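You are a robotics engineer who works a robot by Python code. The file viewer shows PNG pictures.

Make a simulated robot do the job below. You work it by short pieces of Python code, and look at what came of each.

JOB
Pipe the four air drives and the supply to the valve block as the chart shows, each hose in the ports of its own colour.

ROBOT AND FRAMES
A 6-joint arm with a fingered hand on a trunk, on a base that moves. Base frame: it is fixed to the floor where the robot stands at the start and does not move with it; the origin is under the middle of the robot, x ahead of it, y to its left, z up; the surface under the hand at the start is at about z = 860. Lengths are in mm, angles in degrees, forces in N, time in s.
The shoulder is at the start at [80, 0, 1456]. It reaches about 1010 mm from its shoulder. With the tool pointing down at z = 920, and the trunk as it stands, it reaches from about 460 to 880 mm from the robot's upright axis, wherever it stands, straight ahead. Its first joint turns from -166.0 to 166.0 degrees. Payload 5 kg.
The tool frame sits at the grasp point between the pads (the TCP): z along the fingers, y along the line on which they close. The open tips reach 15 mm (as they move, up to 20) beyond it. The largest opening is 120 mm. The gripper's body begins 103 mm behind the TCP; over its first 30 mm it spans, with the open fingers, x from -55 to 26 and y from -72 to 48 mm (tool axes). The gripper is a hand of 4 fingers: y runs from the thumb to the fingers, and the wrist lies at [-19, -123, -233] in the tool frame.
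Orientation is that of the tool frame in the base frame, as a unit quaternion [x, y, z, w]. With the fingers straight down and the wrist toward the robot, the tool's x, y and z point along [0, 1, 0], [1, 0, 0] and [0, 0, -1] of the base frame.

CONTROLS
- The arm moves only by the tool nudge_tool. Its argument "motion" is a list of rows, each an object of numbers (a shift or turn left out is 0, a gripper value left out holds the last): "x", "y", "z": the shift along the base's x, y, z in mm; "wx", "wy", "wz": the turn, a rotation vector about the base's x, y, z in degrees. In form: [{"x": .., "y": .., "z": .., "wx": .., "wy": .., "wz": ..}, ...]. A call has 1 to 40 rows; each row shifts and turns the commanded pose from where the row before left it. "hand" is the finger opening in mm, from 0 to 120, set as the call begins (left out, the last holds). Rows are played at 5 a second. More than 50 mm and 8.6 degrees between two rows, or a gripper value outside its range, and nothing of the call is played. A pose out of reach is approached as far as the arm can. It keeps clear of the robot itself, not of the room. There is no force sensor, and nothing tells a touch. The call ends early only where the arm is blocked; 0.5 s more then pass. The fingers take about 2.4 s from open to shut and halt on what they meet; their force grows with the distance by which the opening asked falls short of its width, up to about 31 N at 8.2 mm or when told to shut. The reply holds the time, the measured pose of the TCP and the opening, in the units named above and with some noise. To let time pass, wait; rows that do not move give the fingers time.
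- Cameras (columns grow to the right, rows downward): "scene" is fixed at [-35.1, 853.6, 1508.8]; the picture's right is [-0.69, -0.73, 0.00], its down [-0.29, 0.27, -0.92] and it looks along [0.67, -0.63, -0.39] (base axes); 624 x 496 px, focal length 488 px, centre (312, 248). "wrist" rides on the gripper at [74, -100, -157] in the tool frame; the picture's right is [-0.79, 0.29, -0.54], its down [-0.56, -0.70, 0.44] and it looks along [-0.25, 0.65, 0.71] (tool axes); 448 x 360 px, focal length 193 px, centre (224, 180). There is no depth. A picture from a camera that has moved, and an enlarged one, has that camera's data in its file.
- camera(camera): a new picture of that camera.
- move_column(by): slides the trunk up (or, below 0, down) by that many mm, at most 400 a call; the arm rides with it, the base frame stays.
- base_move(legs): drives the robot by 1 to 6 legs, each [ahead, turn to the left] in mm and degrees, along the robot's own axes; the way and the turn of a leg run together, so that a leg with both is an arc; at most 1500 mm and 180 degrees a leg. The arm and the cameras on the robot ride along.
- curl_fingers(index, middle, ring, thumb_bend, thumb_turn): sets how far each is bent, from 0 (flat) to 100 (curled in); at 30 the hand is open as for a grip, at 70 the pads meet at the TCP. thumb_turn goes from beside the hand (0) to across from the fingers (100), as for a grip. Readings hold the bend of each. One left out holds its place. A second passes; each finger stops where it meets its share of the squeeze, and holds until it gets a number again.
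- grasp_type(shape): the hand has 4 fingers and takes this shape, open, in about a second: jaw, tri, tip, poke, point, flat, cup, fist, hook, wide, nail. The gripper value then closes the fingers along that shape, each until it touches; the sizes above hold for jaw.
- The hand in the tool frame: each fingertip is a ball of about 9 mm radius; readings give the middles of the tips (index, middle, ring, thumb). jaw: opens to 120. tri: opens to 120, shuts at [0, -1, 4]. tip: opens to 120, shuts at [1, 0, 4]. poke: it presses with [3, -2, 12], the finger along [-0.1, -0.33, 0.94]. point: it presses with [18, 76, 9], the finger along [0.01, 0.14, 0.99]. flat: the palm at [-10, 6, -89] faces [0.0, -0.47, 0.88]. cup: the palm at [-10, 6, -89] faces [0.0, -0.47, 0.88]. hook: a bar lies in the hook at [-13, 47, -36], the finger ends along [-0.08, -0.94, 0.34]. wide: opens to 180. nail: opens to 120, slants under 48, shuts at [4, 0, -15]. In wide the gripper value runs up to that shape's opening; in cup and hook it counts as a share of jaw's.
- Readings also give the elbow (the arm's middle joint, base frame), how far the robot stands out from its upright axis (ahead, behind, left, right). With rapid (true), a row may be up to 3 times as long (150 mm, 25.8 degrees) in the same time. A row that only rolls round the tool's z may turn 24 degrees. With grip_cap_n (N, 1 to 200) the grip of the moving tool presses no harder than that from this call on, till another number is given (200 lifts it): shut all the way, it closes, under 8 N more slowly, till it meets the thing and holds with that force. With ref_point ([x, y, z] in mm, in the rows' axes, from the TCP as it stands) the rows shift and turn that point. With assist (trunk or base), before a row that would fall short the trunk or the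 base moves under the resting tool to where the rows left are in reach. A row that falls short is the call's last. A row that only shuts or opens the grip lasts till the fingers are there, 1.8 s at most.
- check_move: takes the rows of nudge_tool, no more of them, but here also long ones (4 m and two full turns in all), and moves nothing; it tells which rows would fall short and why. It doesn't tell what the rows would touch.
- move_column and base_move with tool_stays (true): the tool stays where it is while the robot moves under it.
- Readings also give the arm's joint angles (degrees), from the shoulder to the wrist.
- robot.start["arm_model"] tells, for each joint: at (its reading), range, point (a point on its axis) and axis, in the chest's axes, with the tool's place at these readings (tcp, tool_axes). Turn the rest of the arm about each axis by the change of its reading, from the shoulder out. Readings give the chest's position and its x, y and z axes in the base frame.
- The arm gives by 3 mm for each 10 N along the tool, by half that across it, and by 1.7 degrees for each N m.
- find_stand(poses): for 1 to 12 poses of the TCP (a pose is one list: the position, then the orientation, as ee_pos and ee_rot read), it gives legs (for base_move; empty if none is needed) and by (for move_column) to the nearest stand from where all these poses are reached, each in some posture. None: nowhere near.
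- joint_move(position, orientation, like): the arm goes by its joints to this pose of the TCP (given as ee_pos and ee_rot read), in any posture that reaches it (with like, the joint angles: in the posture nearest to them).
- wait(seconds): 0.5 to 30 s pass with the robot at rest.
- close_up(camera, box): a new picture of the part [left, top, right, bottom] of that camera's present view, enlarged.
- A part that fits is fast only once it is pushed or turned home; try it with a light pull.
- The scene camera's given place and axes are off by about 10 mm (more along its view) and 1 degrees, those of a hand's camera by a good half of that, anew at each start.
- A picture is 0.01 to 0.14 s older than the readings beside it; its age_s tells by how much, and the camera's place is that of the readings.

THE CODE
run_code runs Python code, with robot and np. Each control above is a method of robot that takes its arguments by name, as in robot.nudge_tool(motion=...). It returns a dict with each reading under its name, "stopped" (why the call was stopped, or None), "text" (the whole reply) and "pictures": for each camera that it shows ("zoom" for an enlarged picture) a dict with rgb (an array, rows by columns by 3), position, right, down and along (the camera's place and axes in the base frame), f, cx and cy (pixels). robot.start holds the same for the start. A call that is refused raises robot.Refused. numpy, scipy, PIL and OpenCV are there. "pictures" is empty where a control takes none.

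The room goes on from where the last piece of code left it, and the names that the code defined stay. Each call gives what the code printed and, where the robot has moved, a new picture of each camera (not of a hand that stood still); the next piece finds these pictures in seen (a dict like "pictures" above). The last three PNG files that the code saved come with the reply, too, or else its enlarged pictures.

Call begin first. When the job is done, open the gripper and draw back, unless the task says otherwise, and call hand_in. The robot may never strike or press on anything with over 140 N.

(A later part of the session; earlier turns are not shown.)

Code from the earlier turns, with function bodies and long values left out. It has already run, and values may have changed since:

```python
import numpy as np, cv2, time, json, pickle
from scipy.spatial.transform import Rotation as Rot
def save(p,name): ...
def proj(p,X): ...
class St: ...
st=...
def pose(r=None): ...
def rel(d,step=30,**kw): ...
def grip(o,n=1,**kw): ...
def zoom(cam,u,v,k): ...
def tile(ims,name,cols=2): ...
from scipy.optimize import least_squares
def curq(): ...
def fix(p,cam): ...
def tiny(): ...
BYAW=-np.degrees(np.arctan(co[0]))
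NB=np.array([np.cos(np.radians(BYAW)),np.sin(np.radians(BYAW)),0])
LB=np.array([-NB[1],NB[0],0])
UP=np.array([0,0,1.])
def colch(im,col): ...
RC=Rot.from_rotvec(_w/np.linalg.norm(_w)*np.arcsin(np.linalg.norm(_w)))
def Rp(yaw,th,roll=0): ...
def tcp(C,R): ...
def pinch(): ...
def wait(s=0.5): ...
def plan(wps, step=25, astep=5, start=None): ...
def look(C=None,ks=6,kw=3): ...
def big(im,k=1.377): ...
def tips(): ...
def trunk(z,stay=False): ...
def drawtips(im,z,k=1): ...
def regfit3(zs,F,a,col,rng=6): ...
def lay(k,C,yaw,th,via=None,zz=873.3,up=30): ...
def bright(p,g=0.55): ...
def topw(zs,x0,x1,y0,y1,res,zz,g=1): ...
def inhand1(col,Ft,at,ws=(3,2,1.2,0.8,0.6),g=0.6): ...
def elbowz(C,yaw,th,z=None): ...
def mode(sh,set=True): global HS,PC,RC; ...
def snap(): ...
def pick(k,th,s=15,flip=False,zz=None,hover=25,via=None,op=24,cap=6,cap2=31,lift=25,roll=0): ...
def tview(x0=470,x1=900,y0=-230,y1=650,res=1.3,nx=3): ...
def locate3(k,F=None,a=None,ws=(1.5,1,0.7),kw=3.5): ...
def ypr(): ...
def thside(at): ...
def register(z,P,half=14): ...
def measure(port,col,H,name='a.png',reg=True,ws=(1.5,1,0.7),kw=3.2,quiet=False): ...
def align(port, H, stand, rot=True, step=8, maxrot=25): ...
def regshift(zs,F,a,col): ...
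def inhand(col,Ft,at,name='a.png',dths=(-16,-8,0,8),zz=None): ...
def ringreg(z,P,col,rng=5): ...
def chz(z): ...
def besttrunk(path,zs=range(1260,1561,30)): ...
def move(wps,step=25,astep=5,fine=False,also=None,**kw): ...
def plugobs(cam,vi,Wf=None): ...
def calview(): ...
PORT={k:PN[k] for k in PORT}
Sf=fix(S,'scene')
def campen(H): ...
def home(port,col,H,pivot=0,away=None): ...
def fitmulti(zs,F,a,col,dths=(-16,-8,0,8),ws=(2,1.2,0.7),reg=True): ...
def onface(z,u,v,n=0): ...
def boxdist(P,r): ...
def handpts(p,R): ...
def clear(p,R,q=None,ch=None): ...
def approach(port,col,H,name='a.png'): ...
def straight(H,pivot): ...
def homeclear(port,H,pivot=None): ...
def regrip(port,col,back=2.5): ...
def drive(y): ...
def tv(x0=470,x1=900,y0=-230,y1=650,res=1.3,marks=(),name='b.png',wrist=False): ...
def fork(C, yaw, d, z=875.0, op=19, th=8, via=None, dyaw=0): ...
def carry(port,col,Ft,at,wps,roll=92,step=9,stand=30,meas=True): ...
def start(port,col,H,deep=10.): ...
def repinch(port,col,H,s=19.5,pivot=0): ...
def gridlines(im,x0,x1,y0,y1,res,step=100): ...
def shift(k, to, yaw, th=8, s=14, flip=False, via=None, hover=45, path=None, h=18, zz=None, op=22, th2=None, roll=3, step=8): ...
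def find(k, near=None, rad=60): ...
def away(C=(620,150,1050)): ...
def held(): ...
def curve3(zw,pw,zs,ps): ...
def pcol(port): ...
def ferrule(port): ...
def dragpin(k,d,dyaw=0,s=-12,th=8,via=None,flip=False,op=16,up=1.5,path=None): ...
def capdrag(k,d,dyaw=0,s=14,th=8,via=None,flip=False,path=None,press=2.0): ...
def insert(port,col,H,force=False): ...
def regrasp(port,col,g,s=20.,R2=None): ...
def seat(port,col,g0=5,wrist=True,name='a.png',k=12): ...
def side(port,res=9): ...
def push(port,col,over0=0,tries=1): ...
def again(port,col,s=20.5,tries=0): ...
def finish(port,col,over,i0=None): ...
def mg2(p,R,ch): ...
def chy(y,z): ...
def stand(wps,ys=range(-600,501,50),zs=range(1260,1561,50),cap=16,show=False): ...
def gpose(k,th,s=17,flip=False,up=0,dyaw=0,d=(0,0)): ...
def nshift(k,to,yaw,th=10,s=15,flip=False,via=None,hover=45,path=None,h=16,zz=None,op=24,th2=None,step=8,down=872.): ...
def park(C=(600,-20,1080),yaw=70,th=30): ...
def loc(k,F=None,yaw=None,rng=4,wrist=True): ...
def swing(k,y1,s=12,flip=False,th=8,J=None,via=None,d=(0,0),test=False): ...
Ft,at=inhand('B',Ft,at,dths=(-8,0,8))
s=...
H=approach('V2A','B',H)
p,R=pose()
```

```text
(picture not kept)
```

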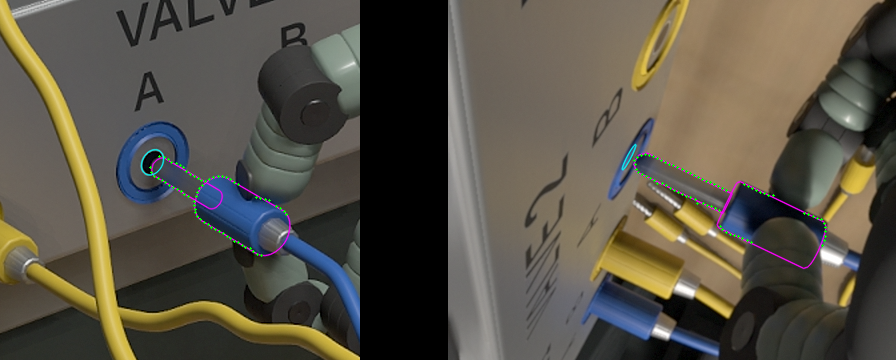

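```python
tiny()
st.H=H;g0=29-H['T'][0];rel(NB*(g0-16.5),step=2);wait();g=seat('V2A','B',16.5,name=None)
p,R=pose();c=p+R.apply([75,-105,-163]);print(c,(c-PORT['V2A'])@NB)
z=zoom('scene',*proj(Sf,c),8);tile([st.ims[0],bright(z,0.5)],'a.png')
```

```text
out 21.6 q3.5 pn -37.8; [ 826.4   50.7 1093. ] -12.725105287318362
at 1351 s; pictures: scene, wrist, t.png, a.png
```

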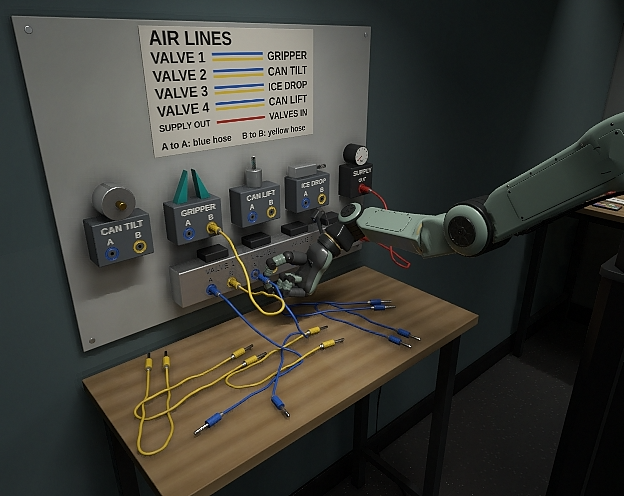

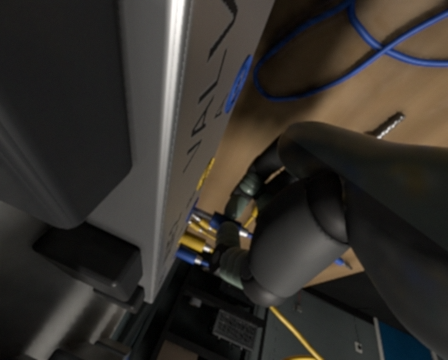

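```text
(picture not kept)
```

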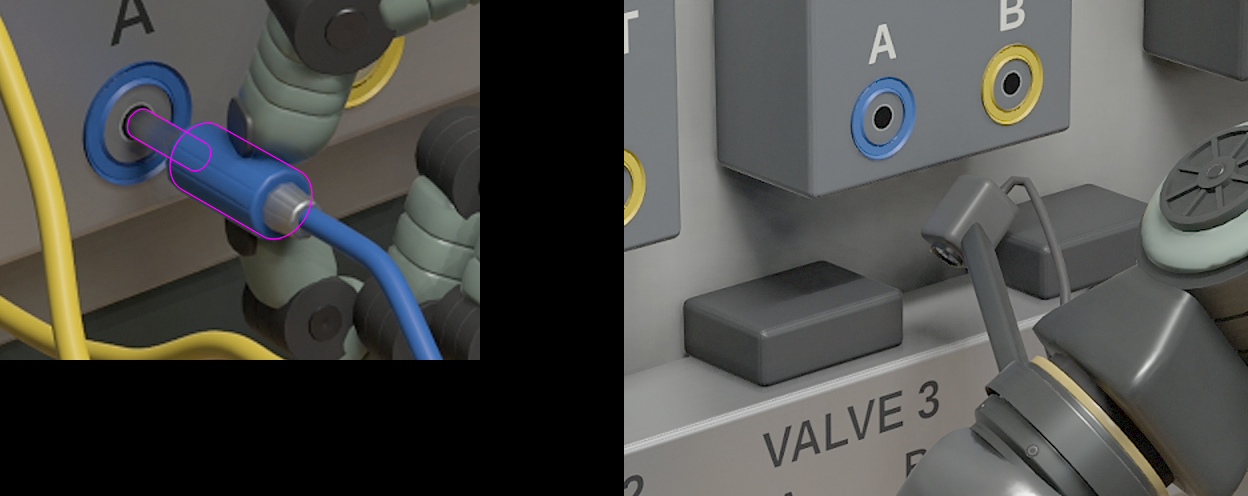

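```python
tiny()
cum=g0-16.5
for i in range(3):
    rel(NB*3,step=1.5);cum+=3;wait();g=seat('V2A','B',g-2,name=None,wrist=False);over=cum-(g0-g);print('over %.1f'%over)
    if over>6.5 or g<12: break
st.over=over;st.g=g;tips()
p,R=pose();c=p+R.apply([75,-105,-163]);z=zoom('scene',*proj(Sf,c),12);tile([st.ims[0],bright(z,0.5)],'a.png')
```

```text
out 19.8 q3.5 pn -35.2; over 5.8
out 18.4 q3.6 pn -31.4; over 7.3
open 3.1 idx [5.8, 9.7, -13.4] thumb [3.3, -15.4, -16.3]
at 1354 s; pictures: scene, wrist, t.png, a.png
```

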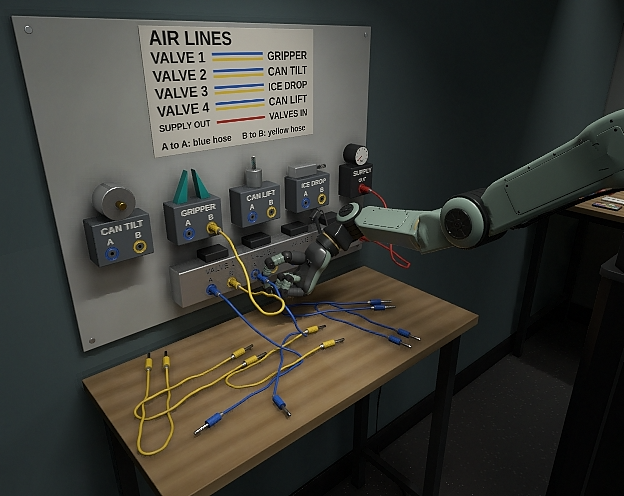

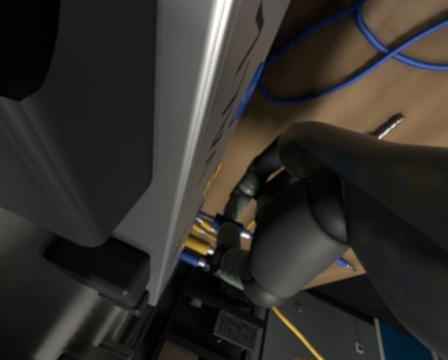

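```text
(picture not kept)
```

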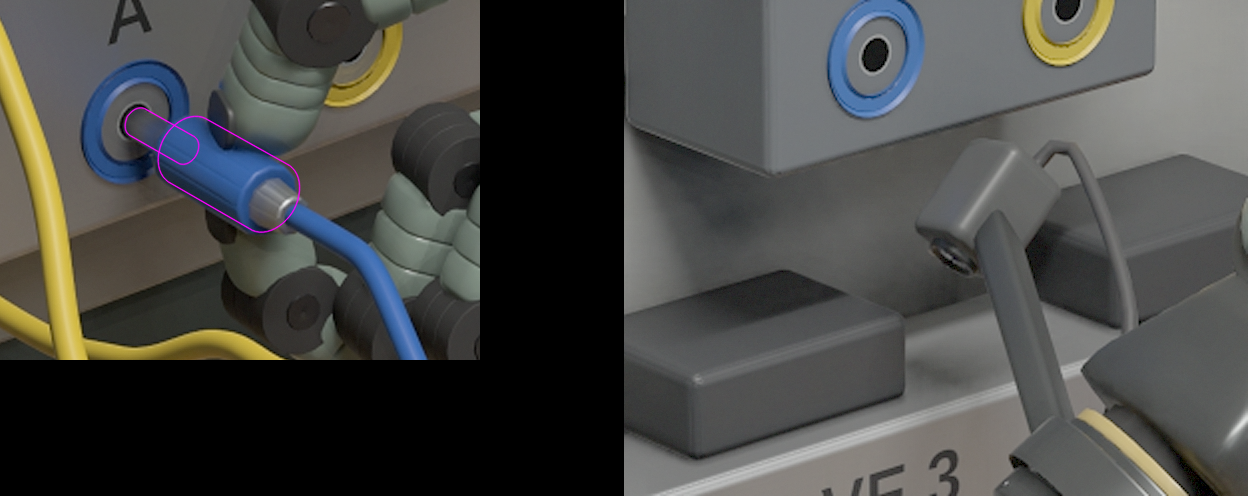

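```python
tiny()
rel(-LB*1.2+UP*0.8);wait()
for i in range(2):
    rel(NB*2.5,step=1.5);cum+=2.5;wait();g=seat('V2A','B',g-2,name=None,wrist=False);over=cum-(g0-g);print('over %.1f'%over)
    if g<12: break
st.over=over;st.g=g;tips()
g=seat('V2A','B',g)
```

```text
out 17.5 q3.6 pn -30.5; over 9.0
out 13.8 q3.5 pn -29.3; over 7.8
open 3.1 idx [5.8, 9.7, -13.4] thumb [3.3, -15.4, -16.3]
out 13.9 q3.5 pn -29.3;
at 1357 s; pictures: scene, wrist, t.png, a.png
```

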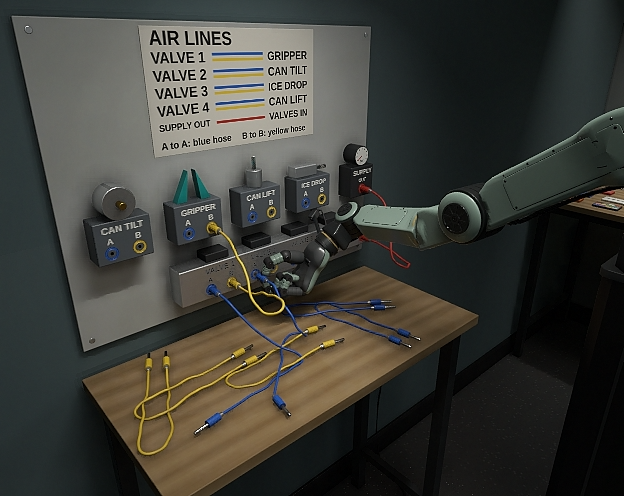

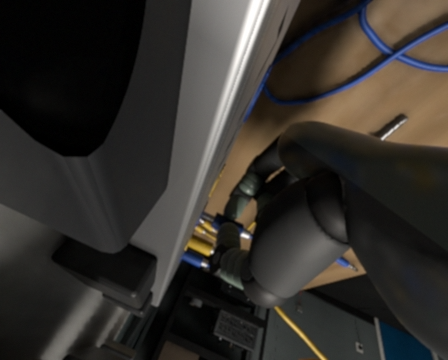

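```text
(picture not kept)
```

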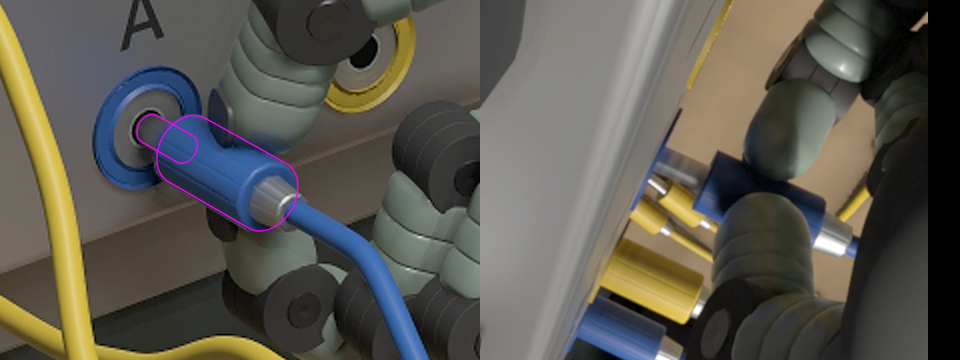

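```python
tiny()
rel(-NB*2.5);grip(23,3);wait();g=seat('V2A','B',13,name=None,wrist=False)
R2=pose()[1]*Rot.from_rotvec(straight(H,12))
regrasp('V2A','B',g,s=20.5,R2=R2);st.e=None
push('V2A','B')
```

```text
out 13.0 q3.5 pn -29.4; in port: gap 12.0 dir [-0.8 -0.1] [45, 51]
open 6.4 idx [4.5, 11.8, -14.0] thumb [2.7, -14.6, -16.7]
out 12.2 q3.5 pn -31.4; clearance at home: camera 11 fingers 9
out 7.0 q3.5 pn -24.7; out 0.4 q3.5 pn -17.0; out 0.4 q3.5 pn -16.7; over 11.5
out -0.8 q3.5 pn -19.6; out -0.5 q3.5 pn -56.4; DONE ['IN', 'SO', 'V1A', 'V1B', 'GB', 'V2A']
at 1380 s; pictures: scene, wrist, t.png, a.png
```

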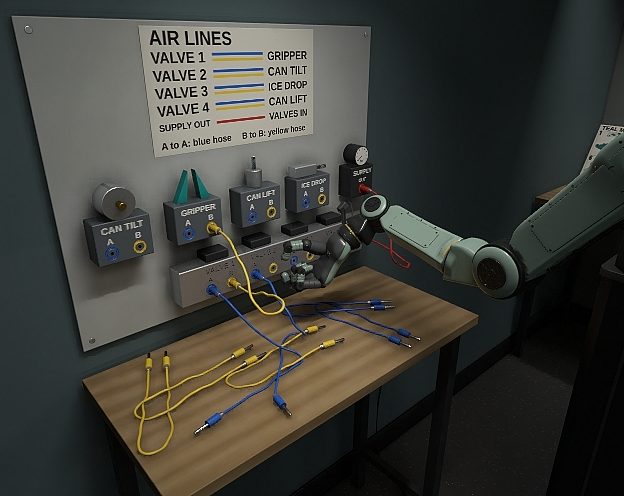

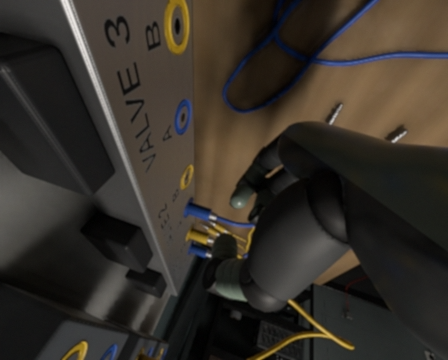

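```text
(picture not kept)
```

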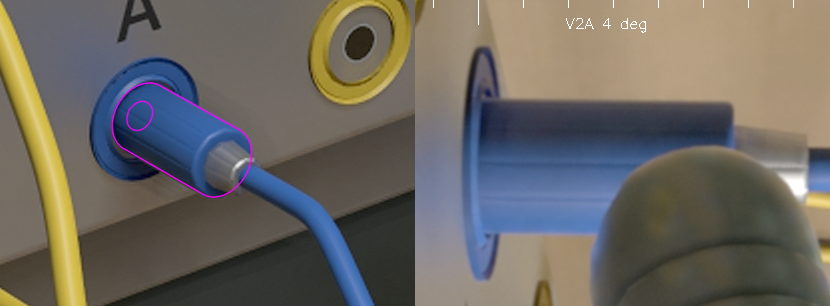

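```python
tiny()
st.e=np.array([BYAW,27,92.]);print(pinch(),ypr())
move([([730,110,1050],5,27,80),([620,80,1030],60,25,10)],step=30,astep=7)
tv(450,900,-50,550,2.0)
z=zoom('scene',*proj(Sf,[700,260,885]),4.5);save(big(bright(z,0.7),1.6),'a.png')
```

```text
[ 786.6  175.4 1018.2] [-64.1 -34.6  93.7]
Traceback (most recent call last):
  File "code147", line 3, in <module>
    move([([730,110,1050],5,27,80),([620,80,1030],60,25,10)],step=30,astep=7)
    ~~~~^^^^^^^^^^^^^^^^^^^^^^^^^^^^^^^^^^^^^^^^^^^^^^^^^^^^^^^^^^^^^^^^^^^^^
Stop: path not ok {'m': -99, 'j': 99, 'cz': 0, 'cx': 0, 'at': array([ 774.6,  137.8, 1026.2])}
at 1380 s; pictures: t.png
```

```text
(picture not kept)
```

```python
tiny()
src='''
def ypr():
    R=pose()[1];e=getattr(st,'e',None)
    M=(R*RC.inv()).as_matrix();y=M[:,1];roll=np.degrees(np.arcsin(np.clip(-y[2],-1,1)))
    if abs(roll)>68:
        e=np.array([BYAW,25.,np.sign(roll)*88]) if e is None or abs(e[2]-roll)>20 else e
        return least_squares(lambda x:np.r_[np.degrees((Rp(*x)*R.inv()).as_rotvec()),0.25*(x[0]-e[0]),0.001*(x-e)],e).x
    yaw=np.degrees(np.arctan2(y[0],-y[1]))
    M2=(Rot.from_euler('z',yaw,degrees=True)*Rot.from_euler('x',roll,degrees=True)).inv().as_matrix()@M
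    return np.array([yaw,np.degrees(np.arctan2(M2[0,2],M2[0,0])),roll])
'''
open('libD.py','a').write(src);exec(src)
print(ypr(),np.degrees((Rp(*ypr())*pose()[1].inv()).magnitude()))
move([([730,110,1050],5,27,80),([620,80,1030],60,25,10)],step=30,astep=7)
tv(450,900,-50,550,2.0)
z=zoom('scene',*proj(Sf,[700,260,885]),4.5);save(big(bright(z,0.7),1.6),'a.png')
```

```text
[-2.9 26.6 91.1] 3.6322021874162966
at 1385 s; pictures: scene, wrist, t.png, b.png, a.png
```

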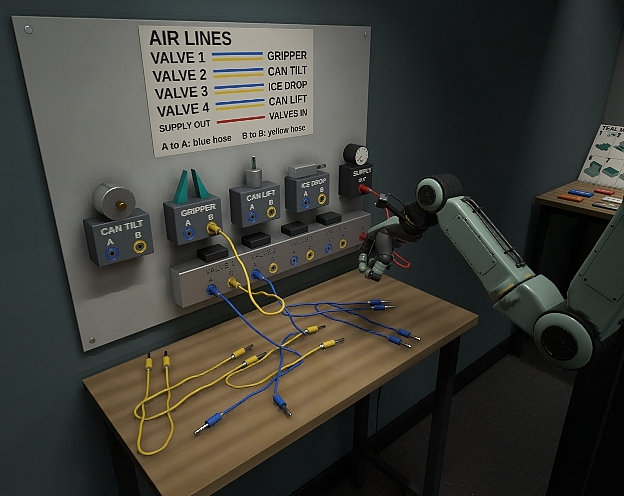

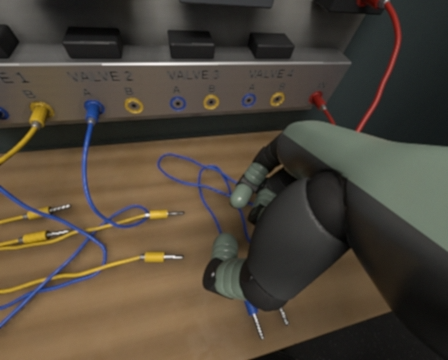

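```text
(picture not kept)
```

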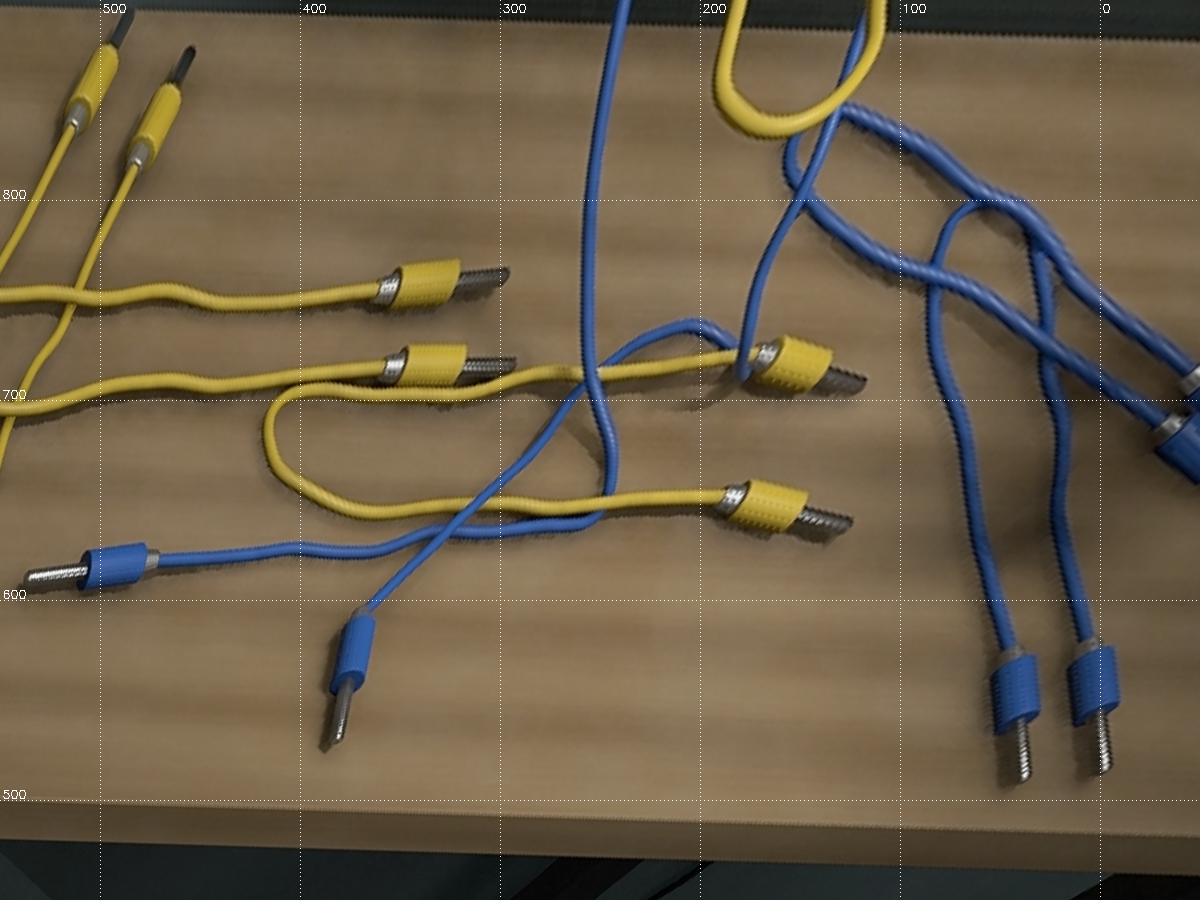

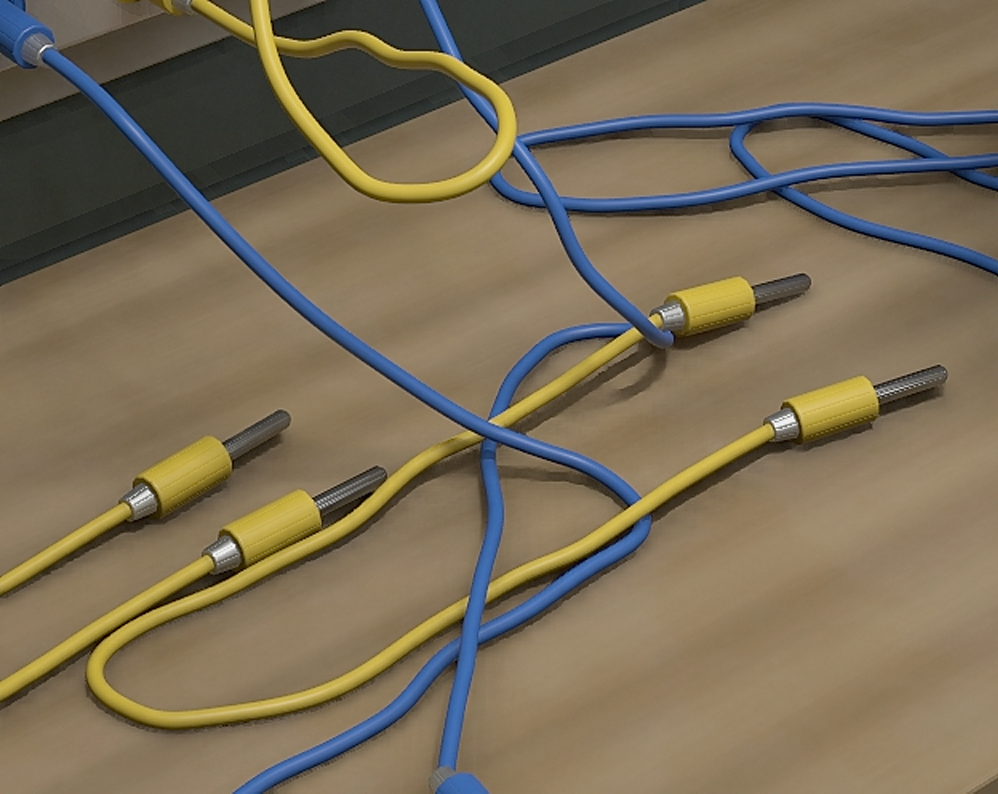

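```python
tiny()
move([([570,300,1010],100,25,0)],step=30,astep=7)
tile(loc('B2a',(558,378),163),'a.png')
for th in (26,):
  print(th,stand([gpose('B2a',th),gpose('B2a',th,up=50),(np.array([560,440,960.]),120,th,0),(np.array([650,500,1080.]),40,th,55),(PORT['TA']-NB*20,BYAW,th,88),(PORT['TA']-NB*20-LB*8,BYAW,th-10,88)],show=True))
```

```text
B2a [554.  379.9 868.3] [168.9  -0.2] {'n': [73, 106], 'N': [73, 106], 'med': [0.06, 0.09], 'reg': 0.78}
[(-50, 1360, 7), (0, 1460, 14), (50, 1510, 17), (100, 1510, 13), (150, 1510, 10), (200, 1510, 8), (250, 1510, 5), (300, 1510, 3), (-1, 1460, 14)]
26 (50, 1510, 17.2)
at 1388 s; pictures: scene, wrist, t.png, a.png
```

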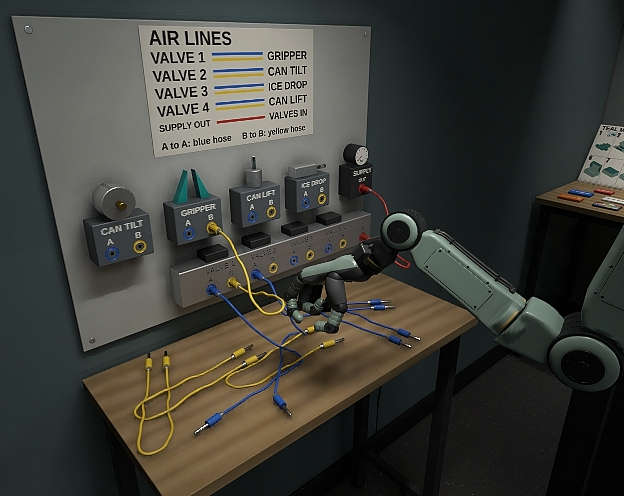

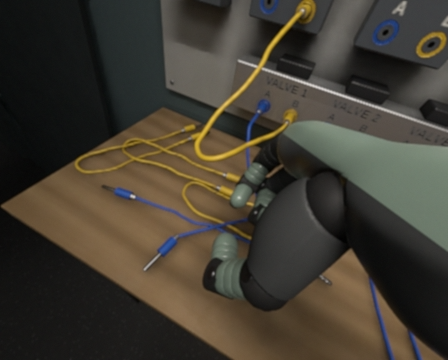

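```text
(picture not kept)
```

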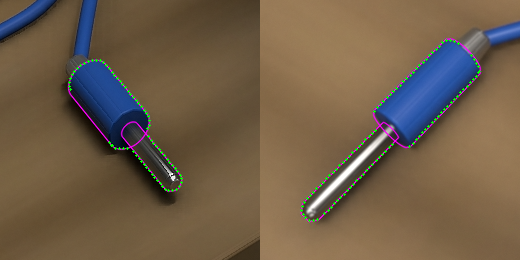

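```python
tiny()
src='''
def carve(col,x=(560,850),y=(100,600),z=(880,1150),d=3.,views=None):
    if views is None:
        views=[fix(zoom('scene',*proj(Sf,[np.mean(x),np.mean(y),np.mean(z)]),2.2),'scene'),fix(robot.camera(camera='wrist')['pictures']['wrist'],'wrist')]
    G=np.stack(np.meshgrid(np.arange(*x,d),np.arange(*y,d),np.arange(*z,d),indexing='ij'),-1).reshape(-1,3)
    for v in views:
        M=colch(v['rgb'],col)>{'Y':0.62,'B':0.25,'R':0.45}[col];M&=v['rgb'].max(2)>35
        G=G[(G-v['position'])@v['along']>30];uv=proj(v,G).astype(int);ok=(uv[:,0]>=0)&(uv[:,0]<M.shape[1])&(uv[:,1]>=0)&(uv[:,1]<M.shape[0]);G=G[ok];uv=uv[ok];G=G[M[uv[:,1],uv[:,0]]]
    return G
def plot3(Gs,cols,name='a.png',x=(540,880),y=(-230,650),z=(850,1200),k=1.3):
    W=int((y[1]-y[0])*k);A=np.full((int((x[1]-x[0])*k),W,3),40,np.uint8);B=np.full((int((z[1]-z[0])*k),W,3),25,np.uint8)
    for im,ax,r in ((A,0,x),(B,2,z)):
        for t in range(-200,1300,100):
            if y[0]<t<y[1]: im[:,int((y[1]-t)*k)]=110;cv2.putText(im,str(t),(int((y[1]-t)*k)+2,12),0,0.4,(255,255,255))
            if r[0]<t<r[1]: im[int((r[1]-t)*k)]=110;cv2.putText(im,str(t),(2,int((r[1]-t)*k)-2),0,0.4,(255,255,255))
        for G,c in zip(Gs,cols):
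            for g in G: cv2.circle(im,(int((y[1]-g[1])*k),int((r[1]-g[ax])*k)),int(g[3]*k) if len(g)>3 else 1,c,1)
    save(np.vstack([A,B]),name)
def handS(C,yaw,th,roll=0):
    R=Rp(yaw,th,roll);P,r=handpts(tcp(C,R),R);return np.c_[P,r]
'''
open('libD.py','a').write(src);exec(src)
GY=carve('Y',y=(150,450));GB_=carve('B',y=(150,450))
plot3([GY,GB_,handS(*gpose('B2a',26))],[(255,230,0),(80,130,255),(0,255,0)],y=(100,650),x=(500,880),k=1.5)
```

```text
at 1388 s; pictures: t.png, a.png
```

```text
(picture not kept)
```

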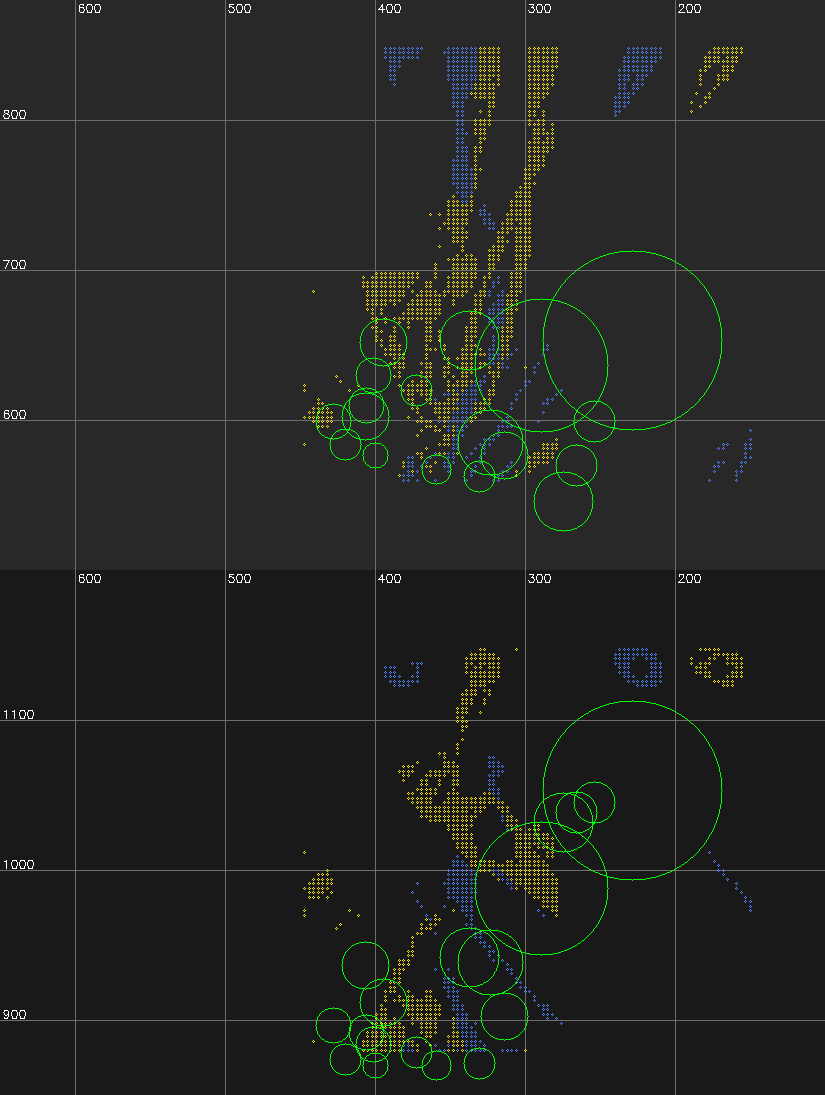

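```python
tiny()
def wv(): return fix(robot.camera(camera='wrist')['pictures']['wrist'],'wrist')
V=[fix(zoom('scene',*proj(Sf,[700,320,1000]),2.2),'scene'),wv()]
move([([500,280,1020],90,30,0)]);V.append(wv())
move([([500,150,1060],75,35,0)]);V.append(wv())
src='''
def wv(): return fix(robot.camera(camera='wrist')['pictures']['wrist'],'wrist')
def carve(col,views,x=(520,850),y=(100,600),z=(875,1150),d=3.,need=None):
    G=np.stack(np.meshgrid(np.arange(*x,d),np.arange(*y,d),np.arange(*z,d),indexing='ij'),-1).reshape(-1,3);n=np.zeros(len(G))
    for i,v in enumerate(views):
        im=v['rgb'].astype(float);M=(colch(v['rgb'],col)>{'Y':0.6,'B':0.22,'R':0.45}[col])&(im.max(2)>35);M=cv2.dilate(M.astype(np.uint8),np.ones((3,3),np.uint8))>0
        uv=proj(v,G);ok=((G-v['position'])@v['along']>30)&(uv[:,0]>=0)&(uv[:,0]<M.shape[1])&(uv[:,1]>=0)&(uv[:,1]<M.shape[0]);uv=np.clip(uv,0,[M.shape[1]-1,M.shape[0]-1]).astype(int)
        hit=ok&M[uv[:,1],uv[:,0]]
        if i==0: keep=hit
        else:
            Hm=np.zeros(M.shape,np.uint8);cv2.fillPoly(Hm,[np.array([[203,280],[208,235],[228,195],[280,120],[448,140],[448,360],[355,360],[320,290],[260,312]])],1)
            keep=hit|~ok|(Hm[uv[:,1],uv[:,0]]>0)
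        n+=hit;G=G[keep];n=n[keep]
    return G[n>=(need or min(3,len(views)))]
'''
open('libD.py','a').write(src);exec(src)
GY=carve('Y',V,y=(150,450));GB_=carve('B',V,y=(150,450))
plot3([GY,GB_,handS(*gpose('B2a',26))],[(255,230,0),(80,130,255),(0,255,0)],y=(100,650),x=(500,880),k=1.5)
```

```text
at 1392 s; pictures: scene, wrist, t.png, a.png
```

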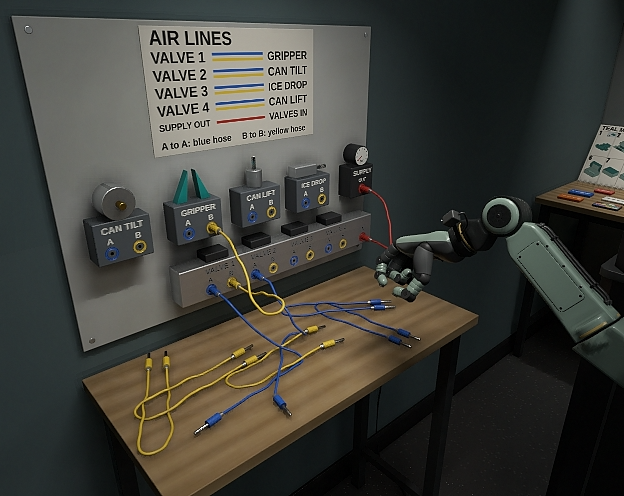

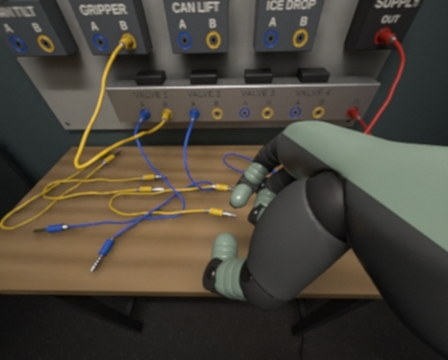

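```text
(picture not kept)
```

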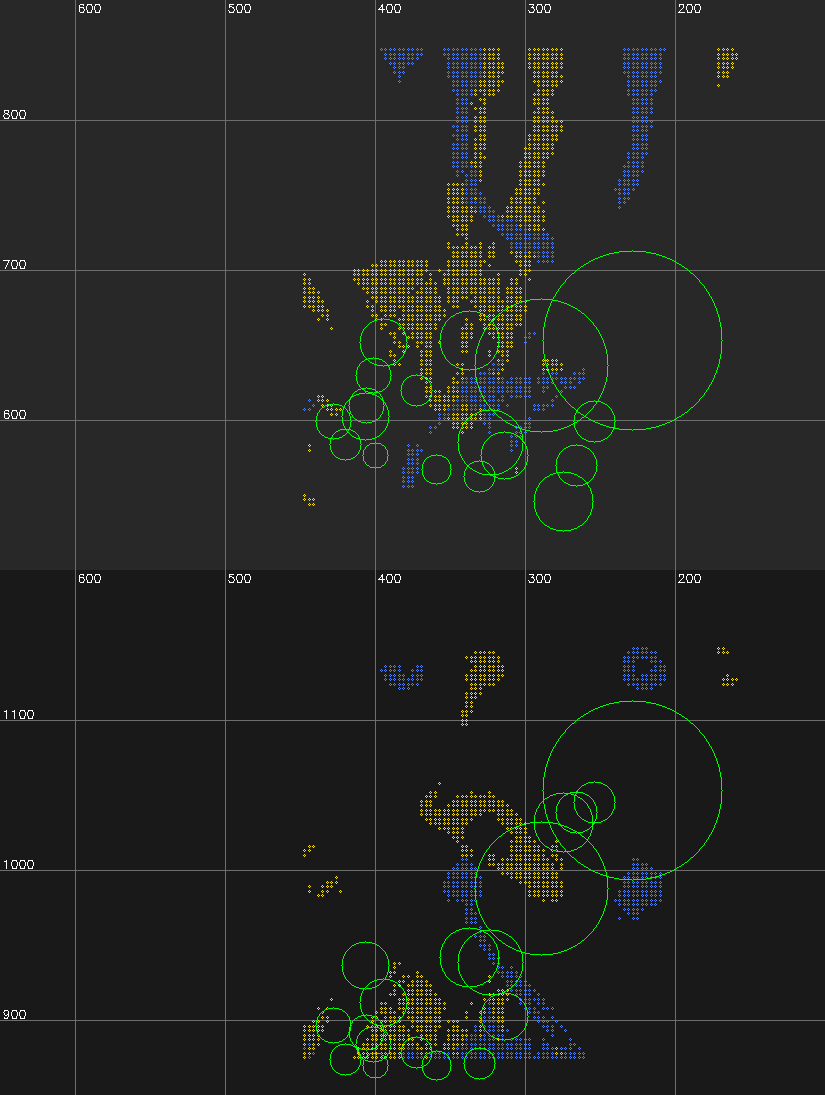

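```python
tiny()
s=stand([gpose('B2a',20,flip=True),gpose('B2a',20,flip=True,up=50),(np.array([545,455,885.]),-45,20,0)],show=True);print(s)
LOOP=GY[(GY[:,2]>985)&(GY[:,1]<375)]
def hoseclear(wps,G=None,start=None):
    G=LOOP if G is None else G;m=1e9
    for p,R in plan(wps,25,8,start):
        P_,r=handpts(p,R);d=(np.linalg.norm(P_[:,None]-G[None,::3],axis=2)-r[:,None]).min();m=min(m,d)
    return round(m)
via=[([490,330,980],20,25,0),([560,378,930],-11,20,0)]
print(hoseclear(via+[gpose('B2a',20,flip=True),(np.array([545,455,885.]),-45,20,0)]))
```

```text
[(250, 1510, 0), (300, 1560, 1), (350, 1560, 7), (400, 1560, 10), (450, 1560, 12), (500, 1560, 15)]
(500, 1560, 15.4)
35
at 1392 s; pictures: t.png
```

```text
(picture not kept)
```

```python
tiny()
move([([480,330,1000],70,25,0)]);drive(250);move([([490,370,980],30,25,0)]);drive(450)
nshift('B2a',(545,455),135,th=20,flip=True,via=[([560,378,930],-11,20,0)],h=12,path=[(548,410,155)])
p=pinch();move([(p+[-10,0,40],-30,28,0),([490,430,1000],60,28,0)],step=30,astep=7)
tv(450,900,50,650,2.0)
```

```text
base [84.1, 250.1, 1462.9] 88.8 None
base [88.7, 456.0, 1462.9] 88.5 None
pick err [-0.3  0.   1.3] open 7.8 idx [4.7, 11.2, -14.8] thumb [3.0, -17.3, -17.0]
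open 6.0 idx [6.1, 11.5, -14.5] thumb [4.5, -16.1, -17.4]
trunk 1560 margin 13.0
open 6.0 idx [6.1, 11.5, -14.5] thumb [2.4, -15.4, -17.0]
at 1436 s; pictures: scene, wrist, t.png, b.png
```

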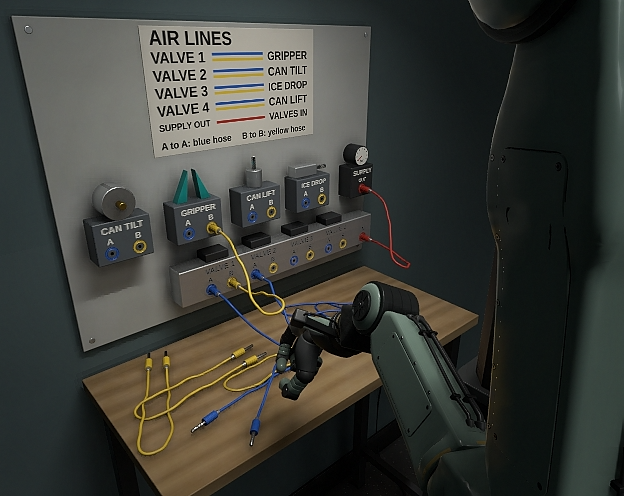

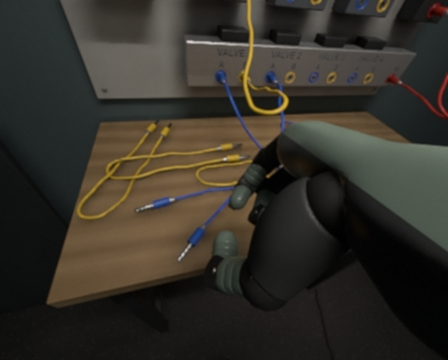

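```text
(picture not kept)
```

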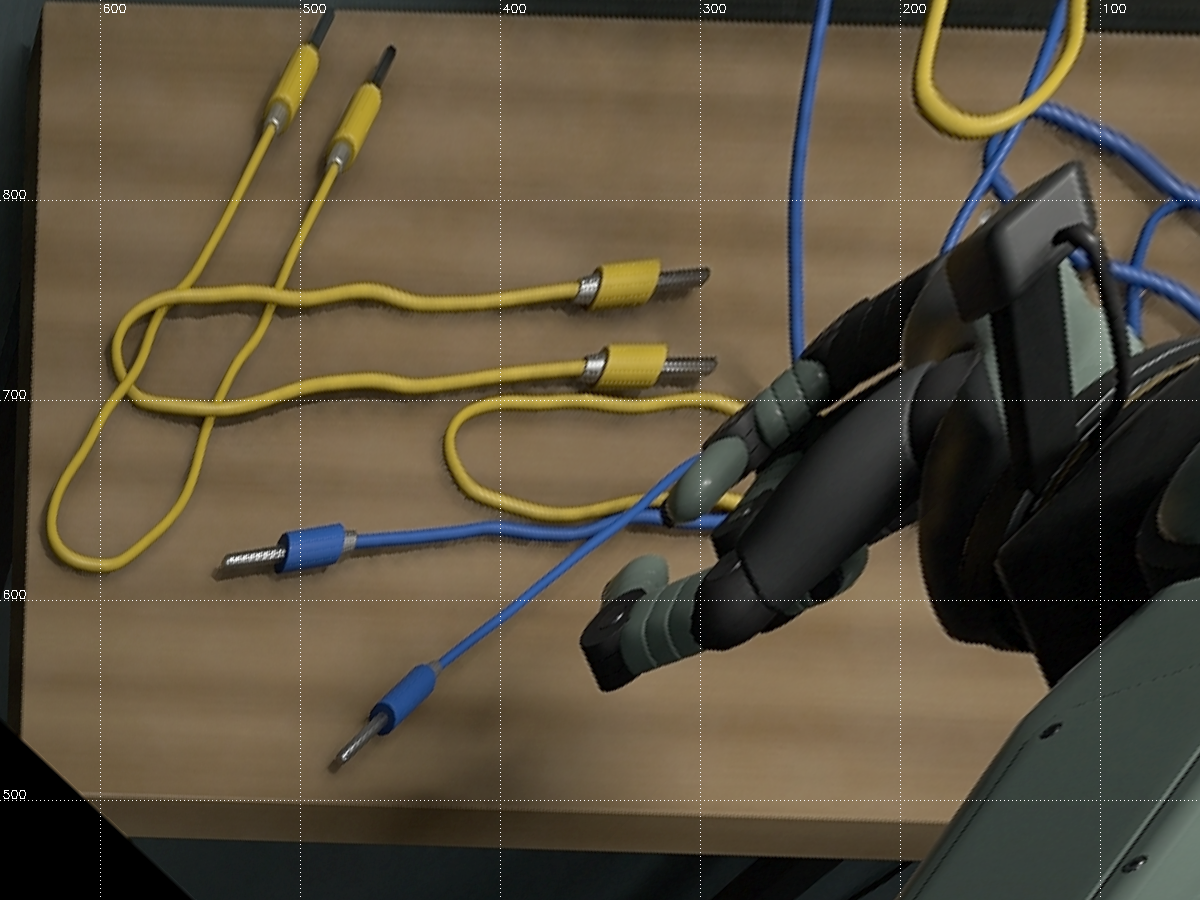

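```python
tiny()
tile(loc('B2a',(538,460),138),'a.png')
th=24
wp=[gpose('B2a',th,up=50),gpose('B2a',th),(np.array([570,500,960.]),115,th,0),(np.array([650,540,1080.]),45,th,40),(PORT['TA']-NB*76,BYAW,th,88),(PORT['TA']-NB*20,BYAW,th,88)]
s=stand(wp+[(PORT['TA']-NB*20-LB*8,BYAW,th-10,88)],show=True);print(s,hoseclear(wp))
move([([500,380,1010],90,25,0)]);drive(s[0])
move([([480,200,1040],90,30,0)],step=30)
z=zoom('scene',*proj(Sf,[700,260,885]),4.5);save(big(bright(z,0.7),1.6),'b.png')
```

```text
B2a [537.7 460.9 866.6] [134.   -0.3] {'n': [73, 91], 'N': [76, 93], 'med': [0.19, 0.19], 'reg': 0.82}
[(0, 1410, 10), (50, 1460, 12), (100, 1510, 15), (150, 1560, 20), (200, 1560, 17), (250, 1560, 15), (300, 1560, 14), (350, 1560, 13), (400, 1560, 11), (450, 1510, 3), (455, 1510, 3)]
(250, 1560, 16.0) -5
Traceback (most recent call last):
  File "code154", line 6, in <module>
    move([([500,380,1010],90,25,0)]);drive(s[0])
    ~~~~^^^^^^^^^^^^^^^^^^^^^^^^^^^^
Stop: t: 1437.2
ee_pos: [497.9, 414.3, 987.3]
ee_rot: [0.805, 0.545, 0.198, -0.127]
opening: 26.5
shape: nail
bend: [71.0, 93.0, 95.0, 48.0, 100.0]
fingertips: [[3.9, 22.2, -15.5], [-11.2, -5.6, -55.6], [-32.9, -8.9, -65.4], [2.7, -23.5, -16.1]]
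joint angles: [126.3, -9.7, 0.0, 111.6, 33.4, -70.8, -9.3]
elbow: [67.8, 554.1, 1152.4]
out of reach, approached as far as the arm can: row 3 (row 3: the arm would meet the robot's body; short by 3.0 mm and 2.0 degrees)
joints allow a turn about the tool's z of: [90.0, 0.0]
trunk travel left (down, up): [-839.0, 1.0]
robot x, y, heading: [88.9, 454.9, 88.5]
stands out: [296.0, 296.0, 338.0, 476.0]
chest position: [89.5, 455.7, 1559.9]
chest axes: [[0.0292, 0.9996, 0.0001], [-0.9996, 0.0292, 0.0], [0.0, -0.0001, 1.0]]
at 1437 s; pictures: scene, wrist, t.png, a.png
```

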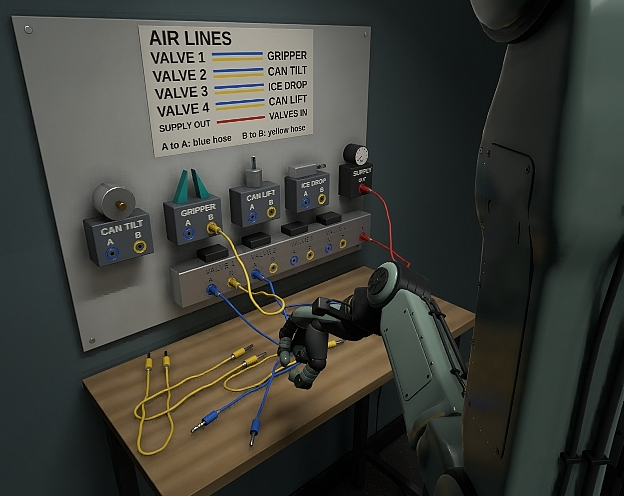

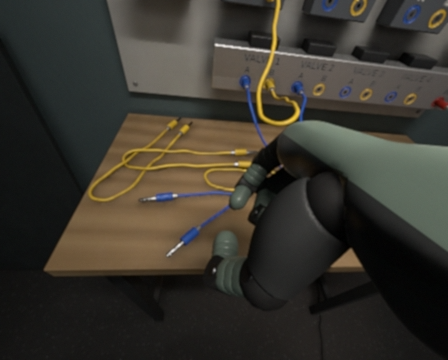

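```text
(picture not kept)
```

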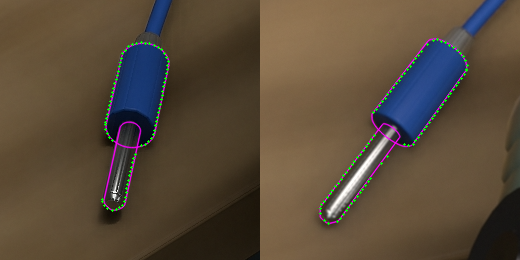

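```python
tiny()
drive(200)
for i in range(len(wp)): w=wp[i];print(i,hoseclear([wp[i]],start=(np.array(wp[max(i-1,0)][0],float),np.array(wp[max(i-1,0)][1:],float))))
move([([500,200,1040],70,30,0)],step=30)
z=zoom('scene',*proj(Sf,[700,260,885]),4.5);save(big(bright(z,0.7),1.6),'b.png')
```

```text
base [82.6, 208.4, 1560.1] 88.3 None
0 -2
1 -5
2 5
3 39
4 81
5 80
at 1446 s; pictures: scene, wrist, t.png, b.png
```

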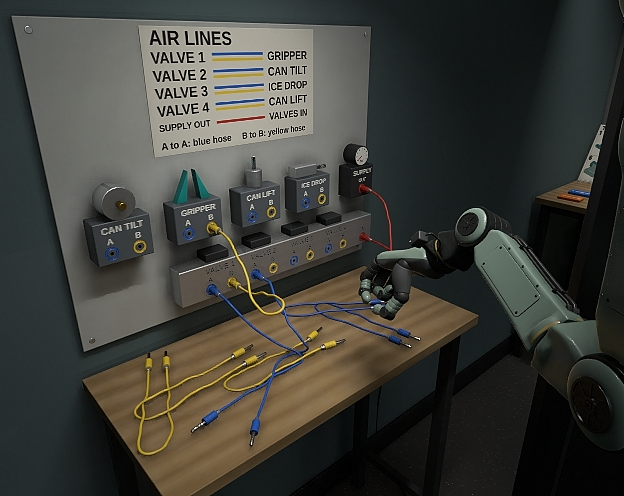

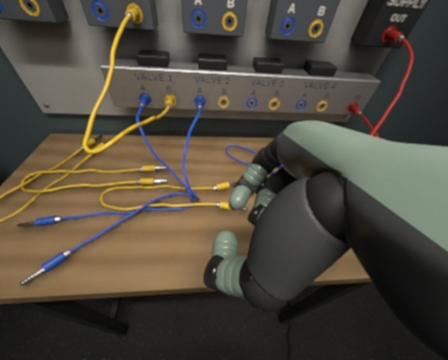

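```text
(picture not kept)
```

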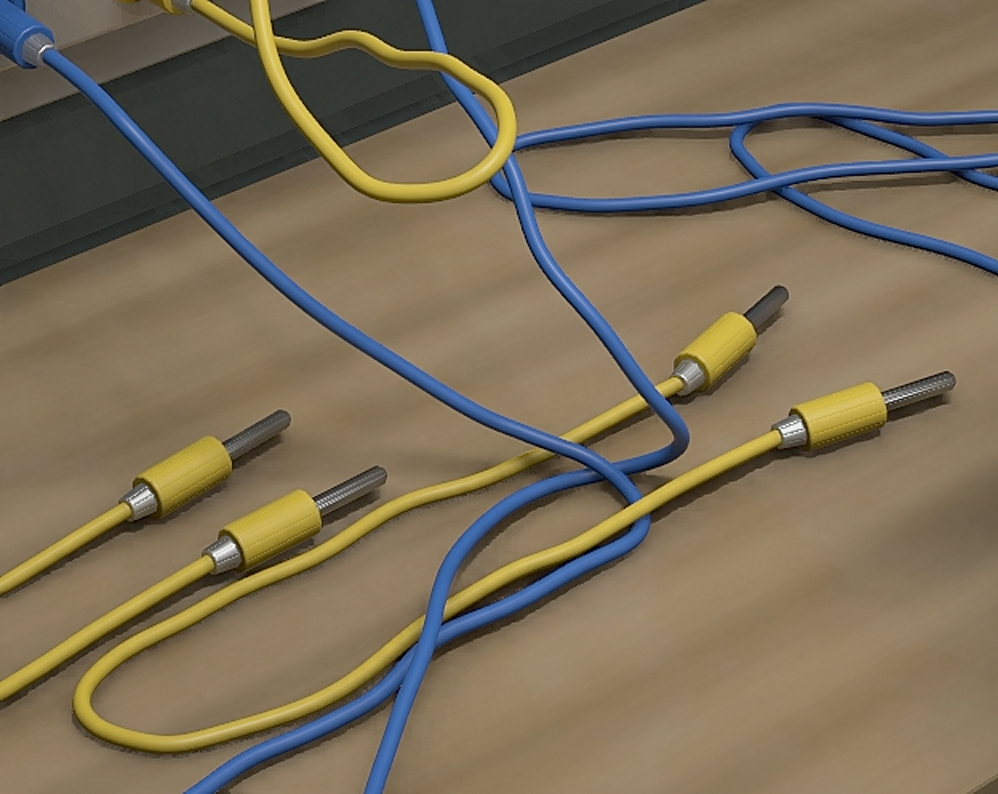

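```python
tiny()
Ft,at=pick('B2a',24,s=17,via=[([480,400,980],120,24,0),([520,470,920],134,24,0)],lift=20,zz=868.8)
Ft,at=inhand('B',Ft,at,dths=(-8,0,8))
```

```text
pick err [2.1 2.7 1.2] open 9.3 idx [4.8, 10.9, -15.4] thumb [3.8, -18.5, -16.8]
open 6.2 idx [4.7, 10.4, -13.6] thumb [3.0, -17.0, -17.1]
F [541.5 460.8 881.5] dir [133.6  -3.1] th/side [26.9 -2.8] grip s -15.2 off [-2.1  1.3  4.3] [51, 79] [58, 83]
at 1458 s; pictures: scene, wrist, t.png, a.png
```

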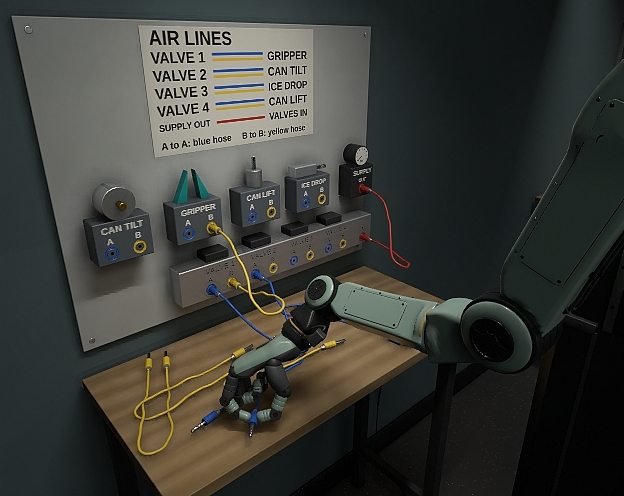

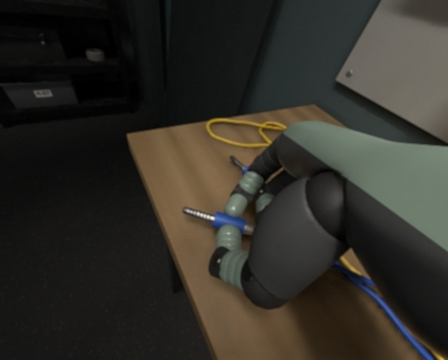

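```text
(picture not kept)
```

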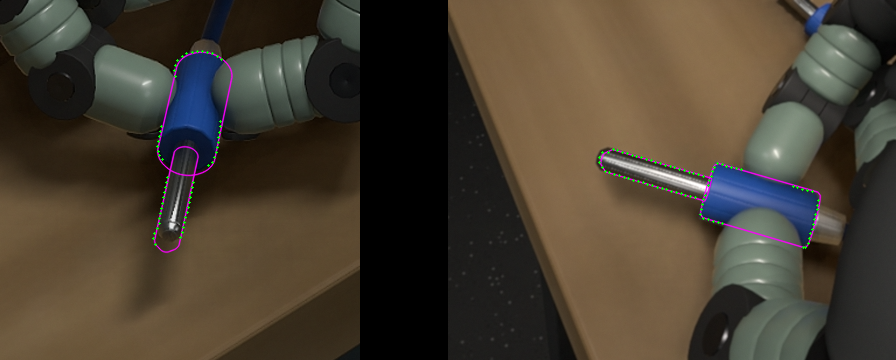

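```python
tiny()
th=thside(at)[0]
move([([580,490,950],115,th,5),([650,525,1060],50,th,45)],step=9,astep=3);tips()
z=zoom('scene',*proj(Sf,[700,380,960]),2.8);save(big(bright(z,0.7),1.6),'b.png')
```

```text
open 6.3 idx [4.7, 10.4, -13.6] thumb [3.9, -15.8, -16.9]
at 1467 s; pictures: scene, wrist, t.png, b.png
```

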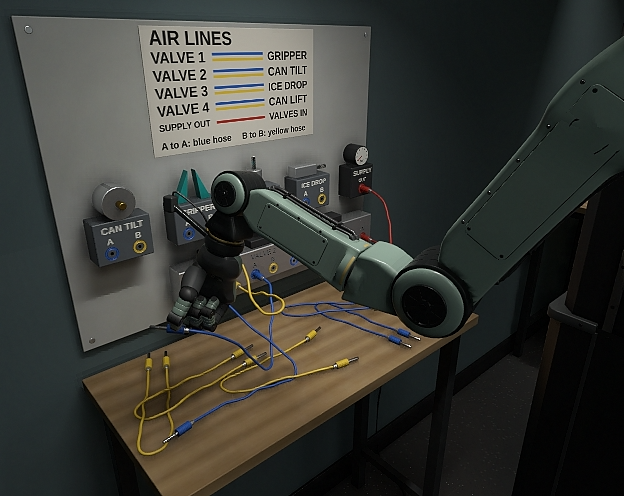

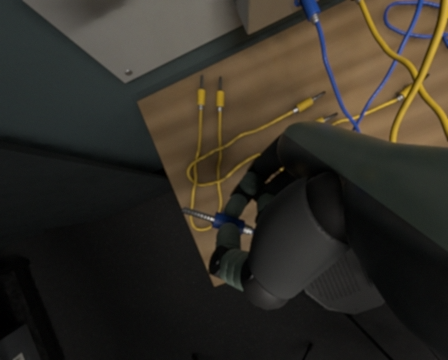

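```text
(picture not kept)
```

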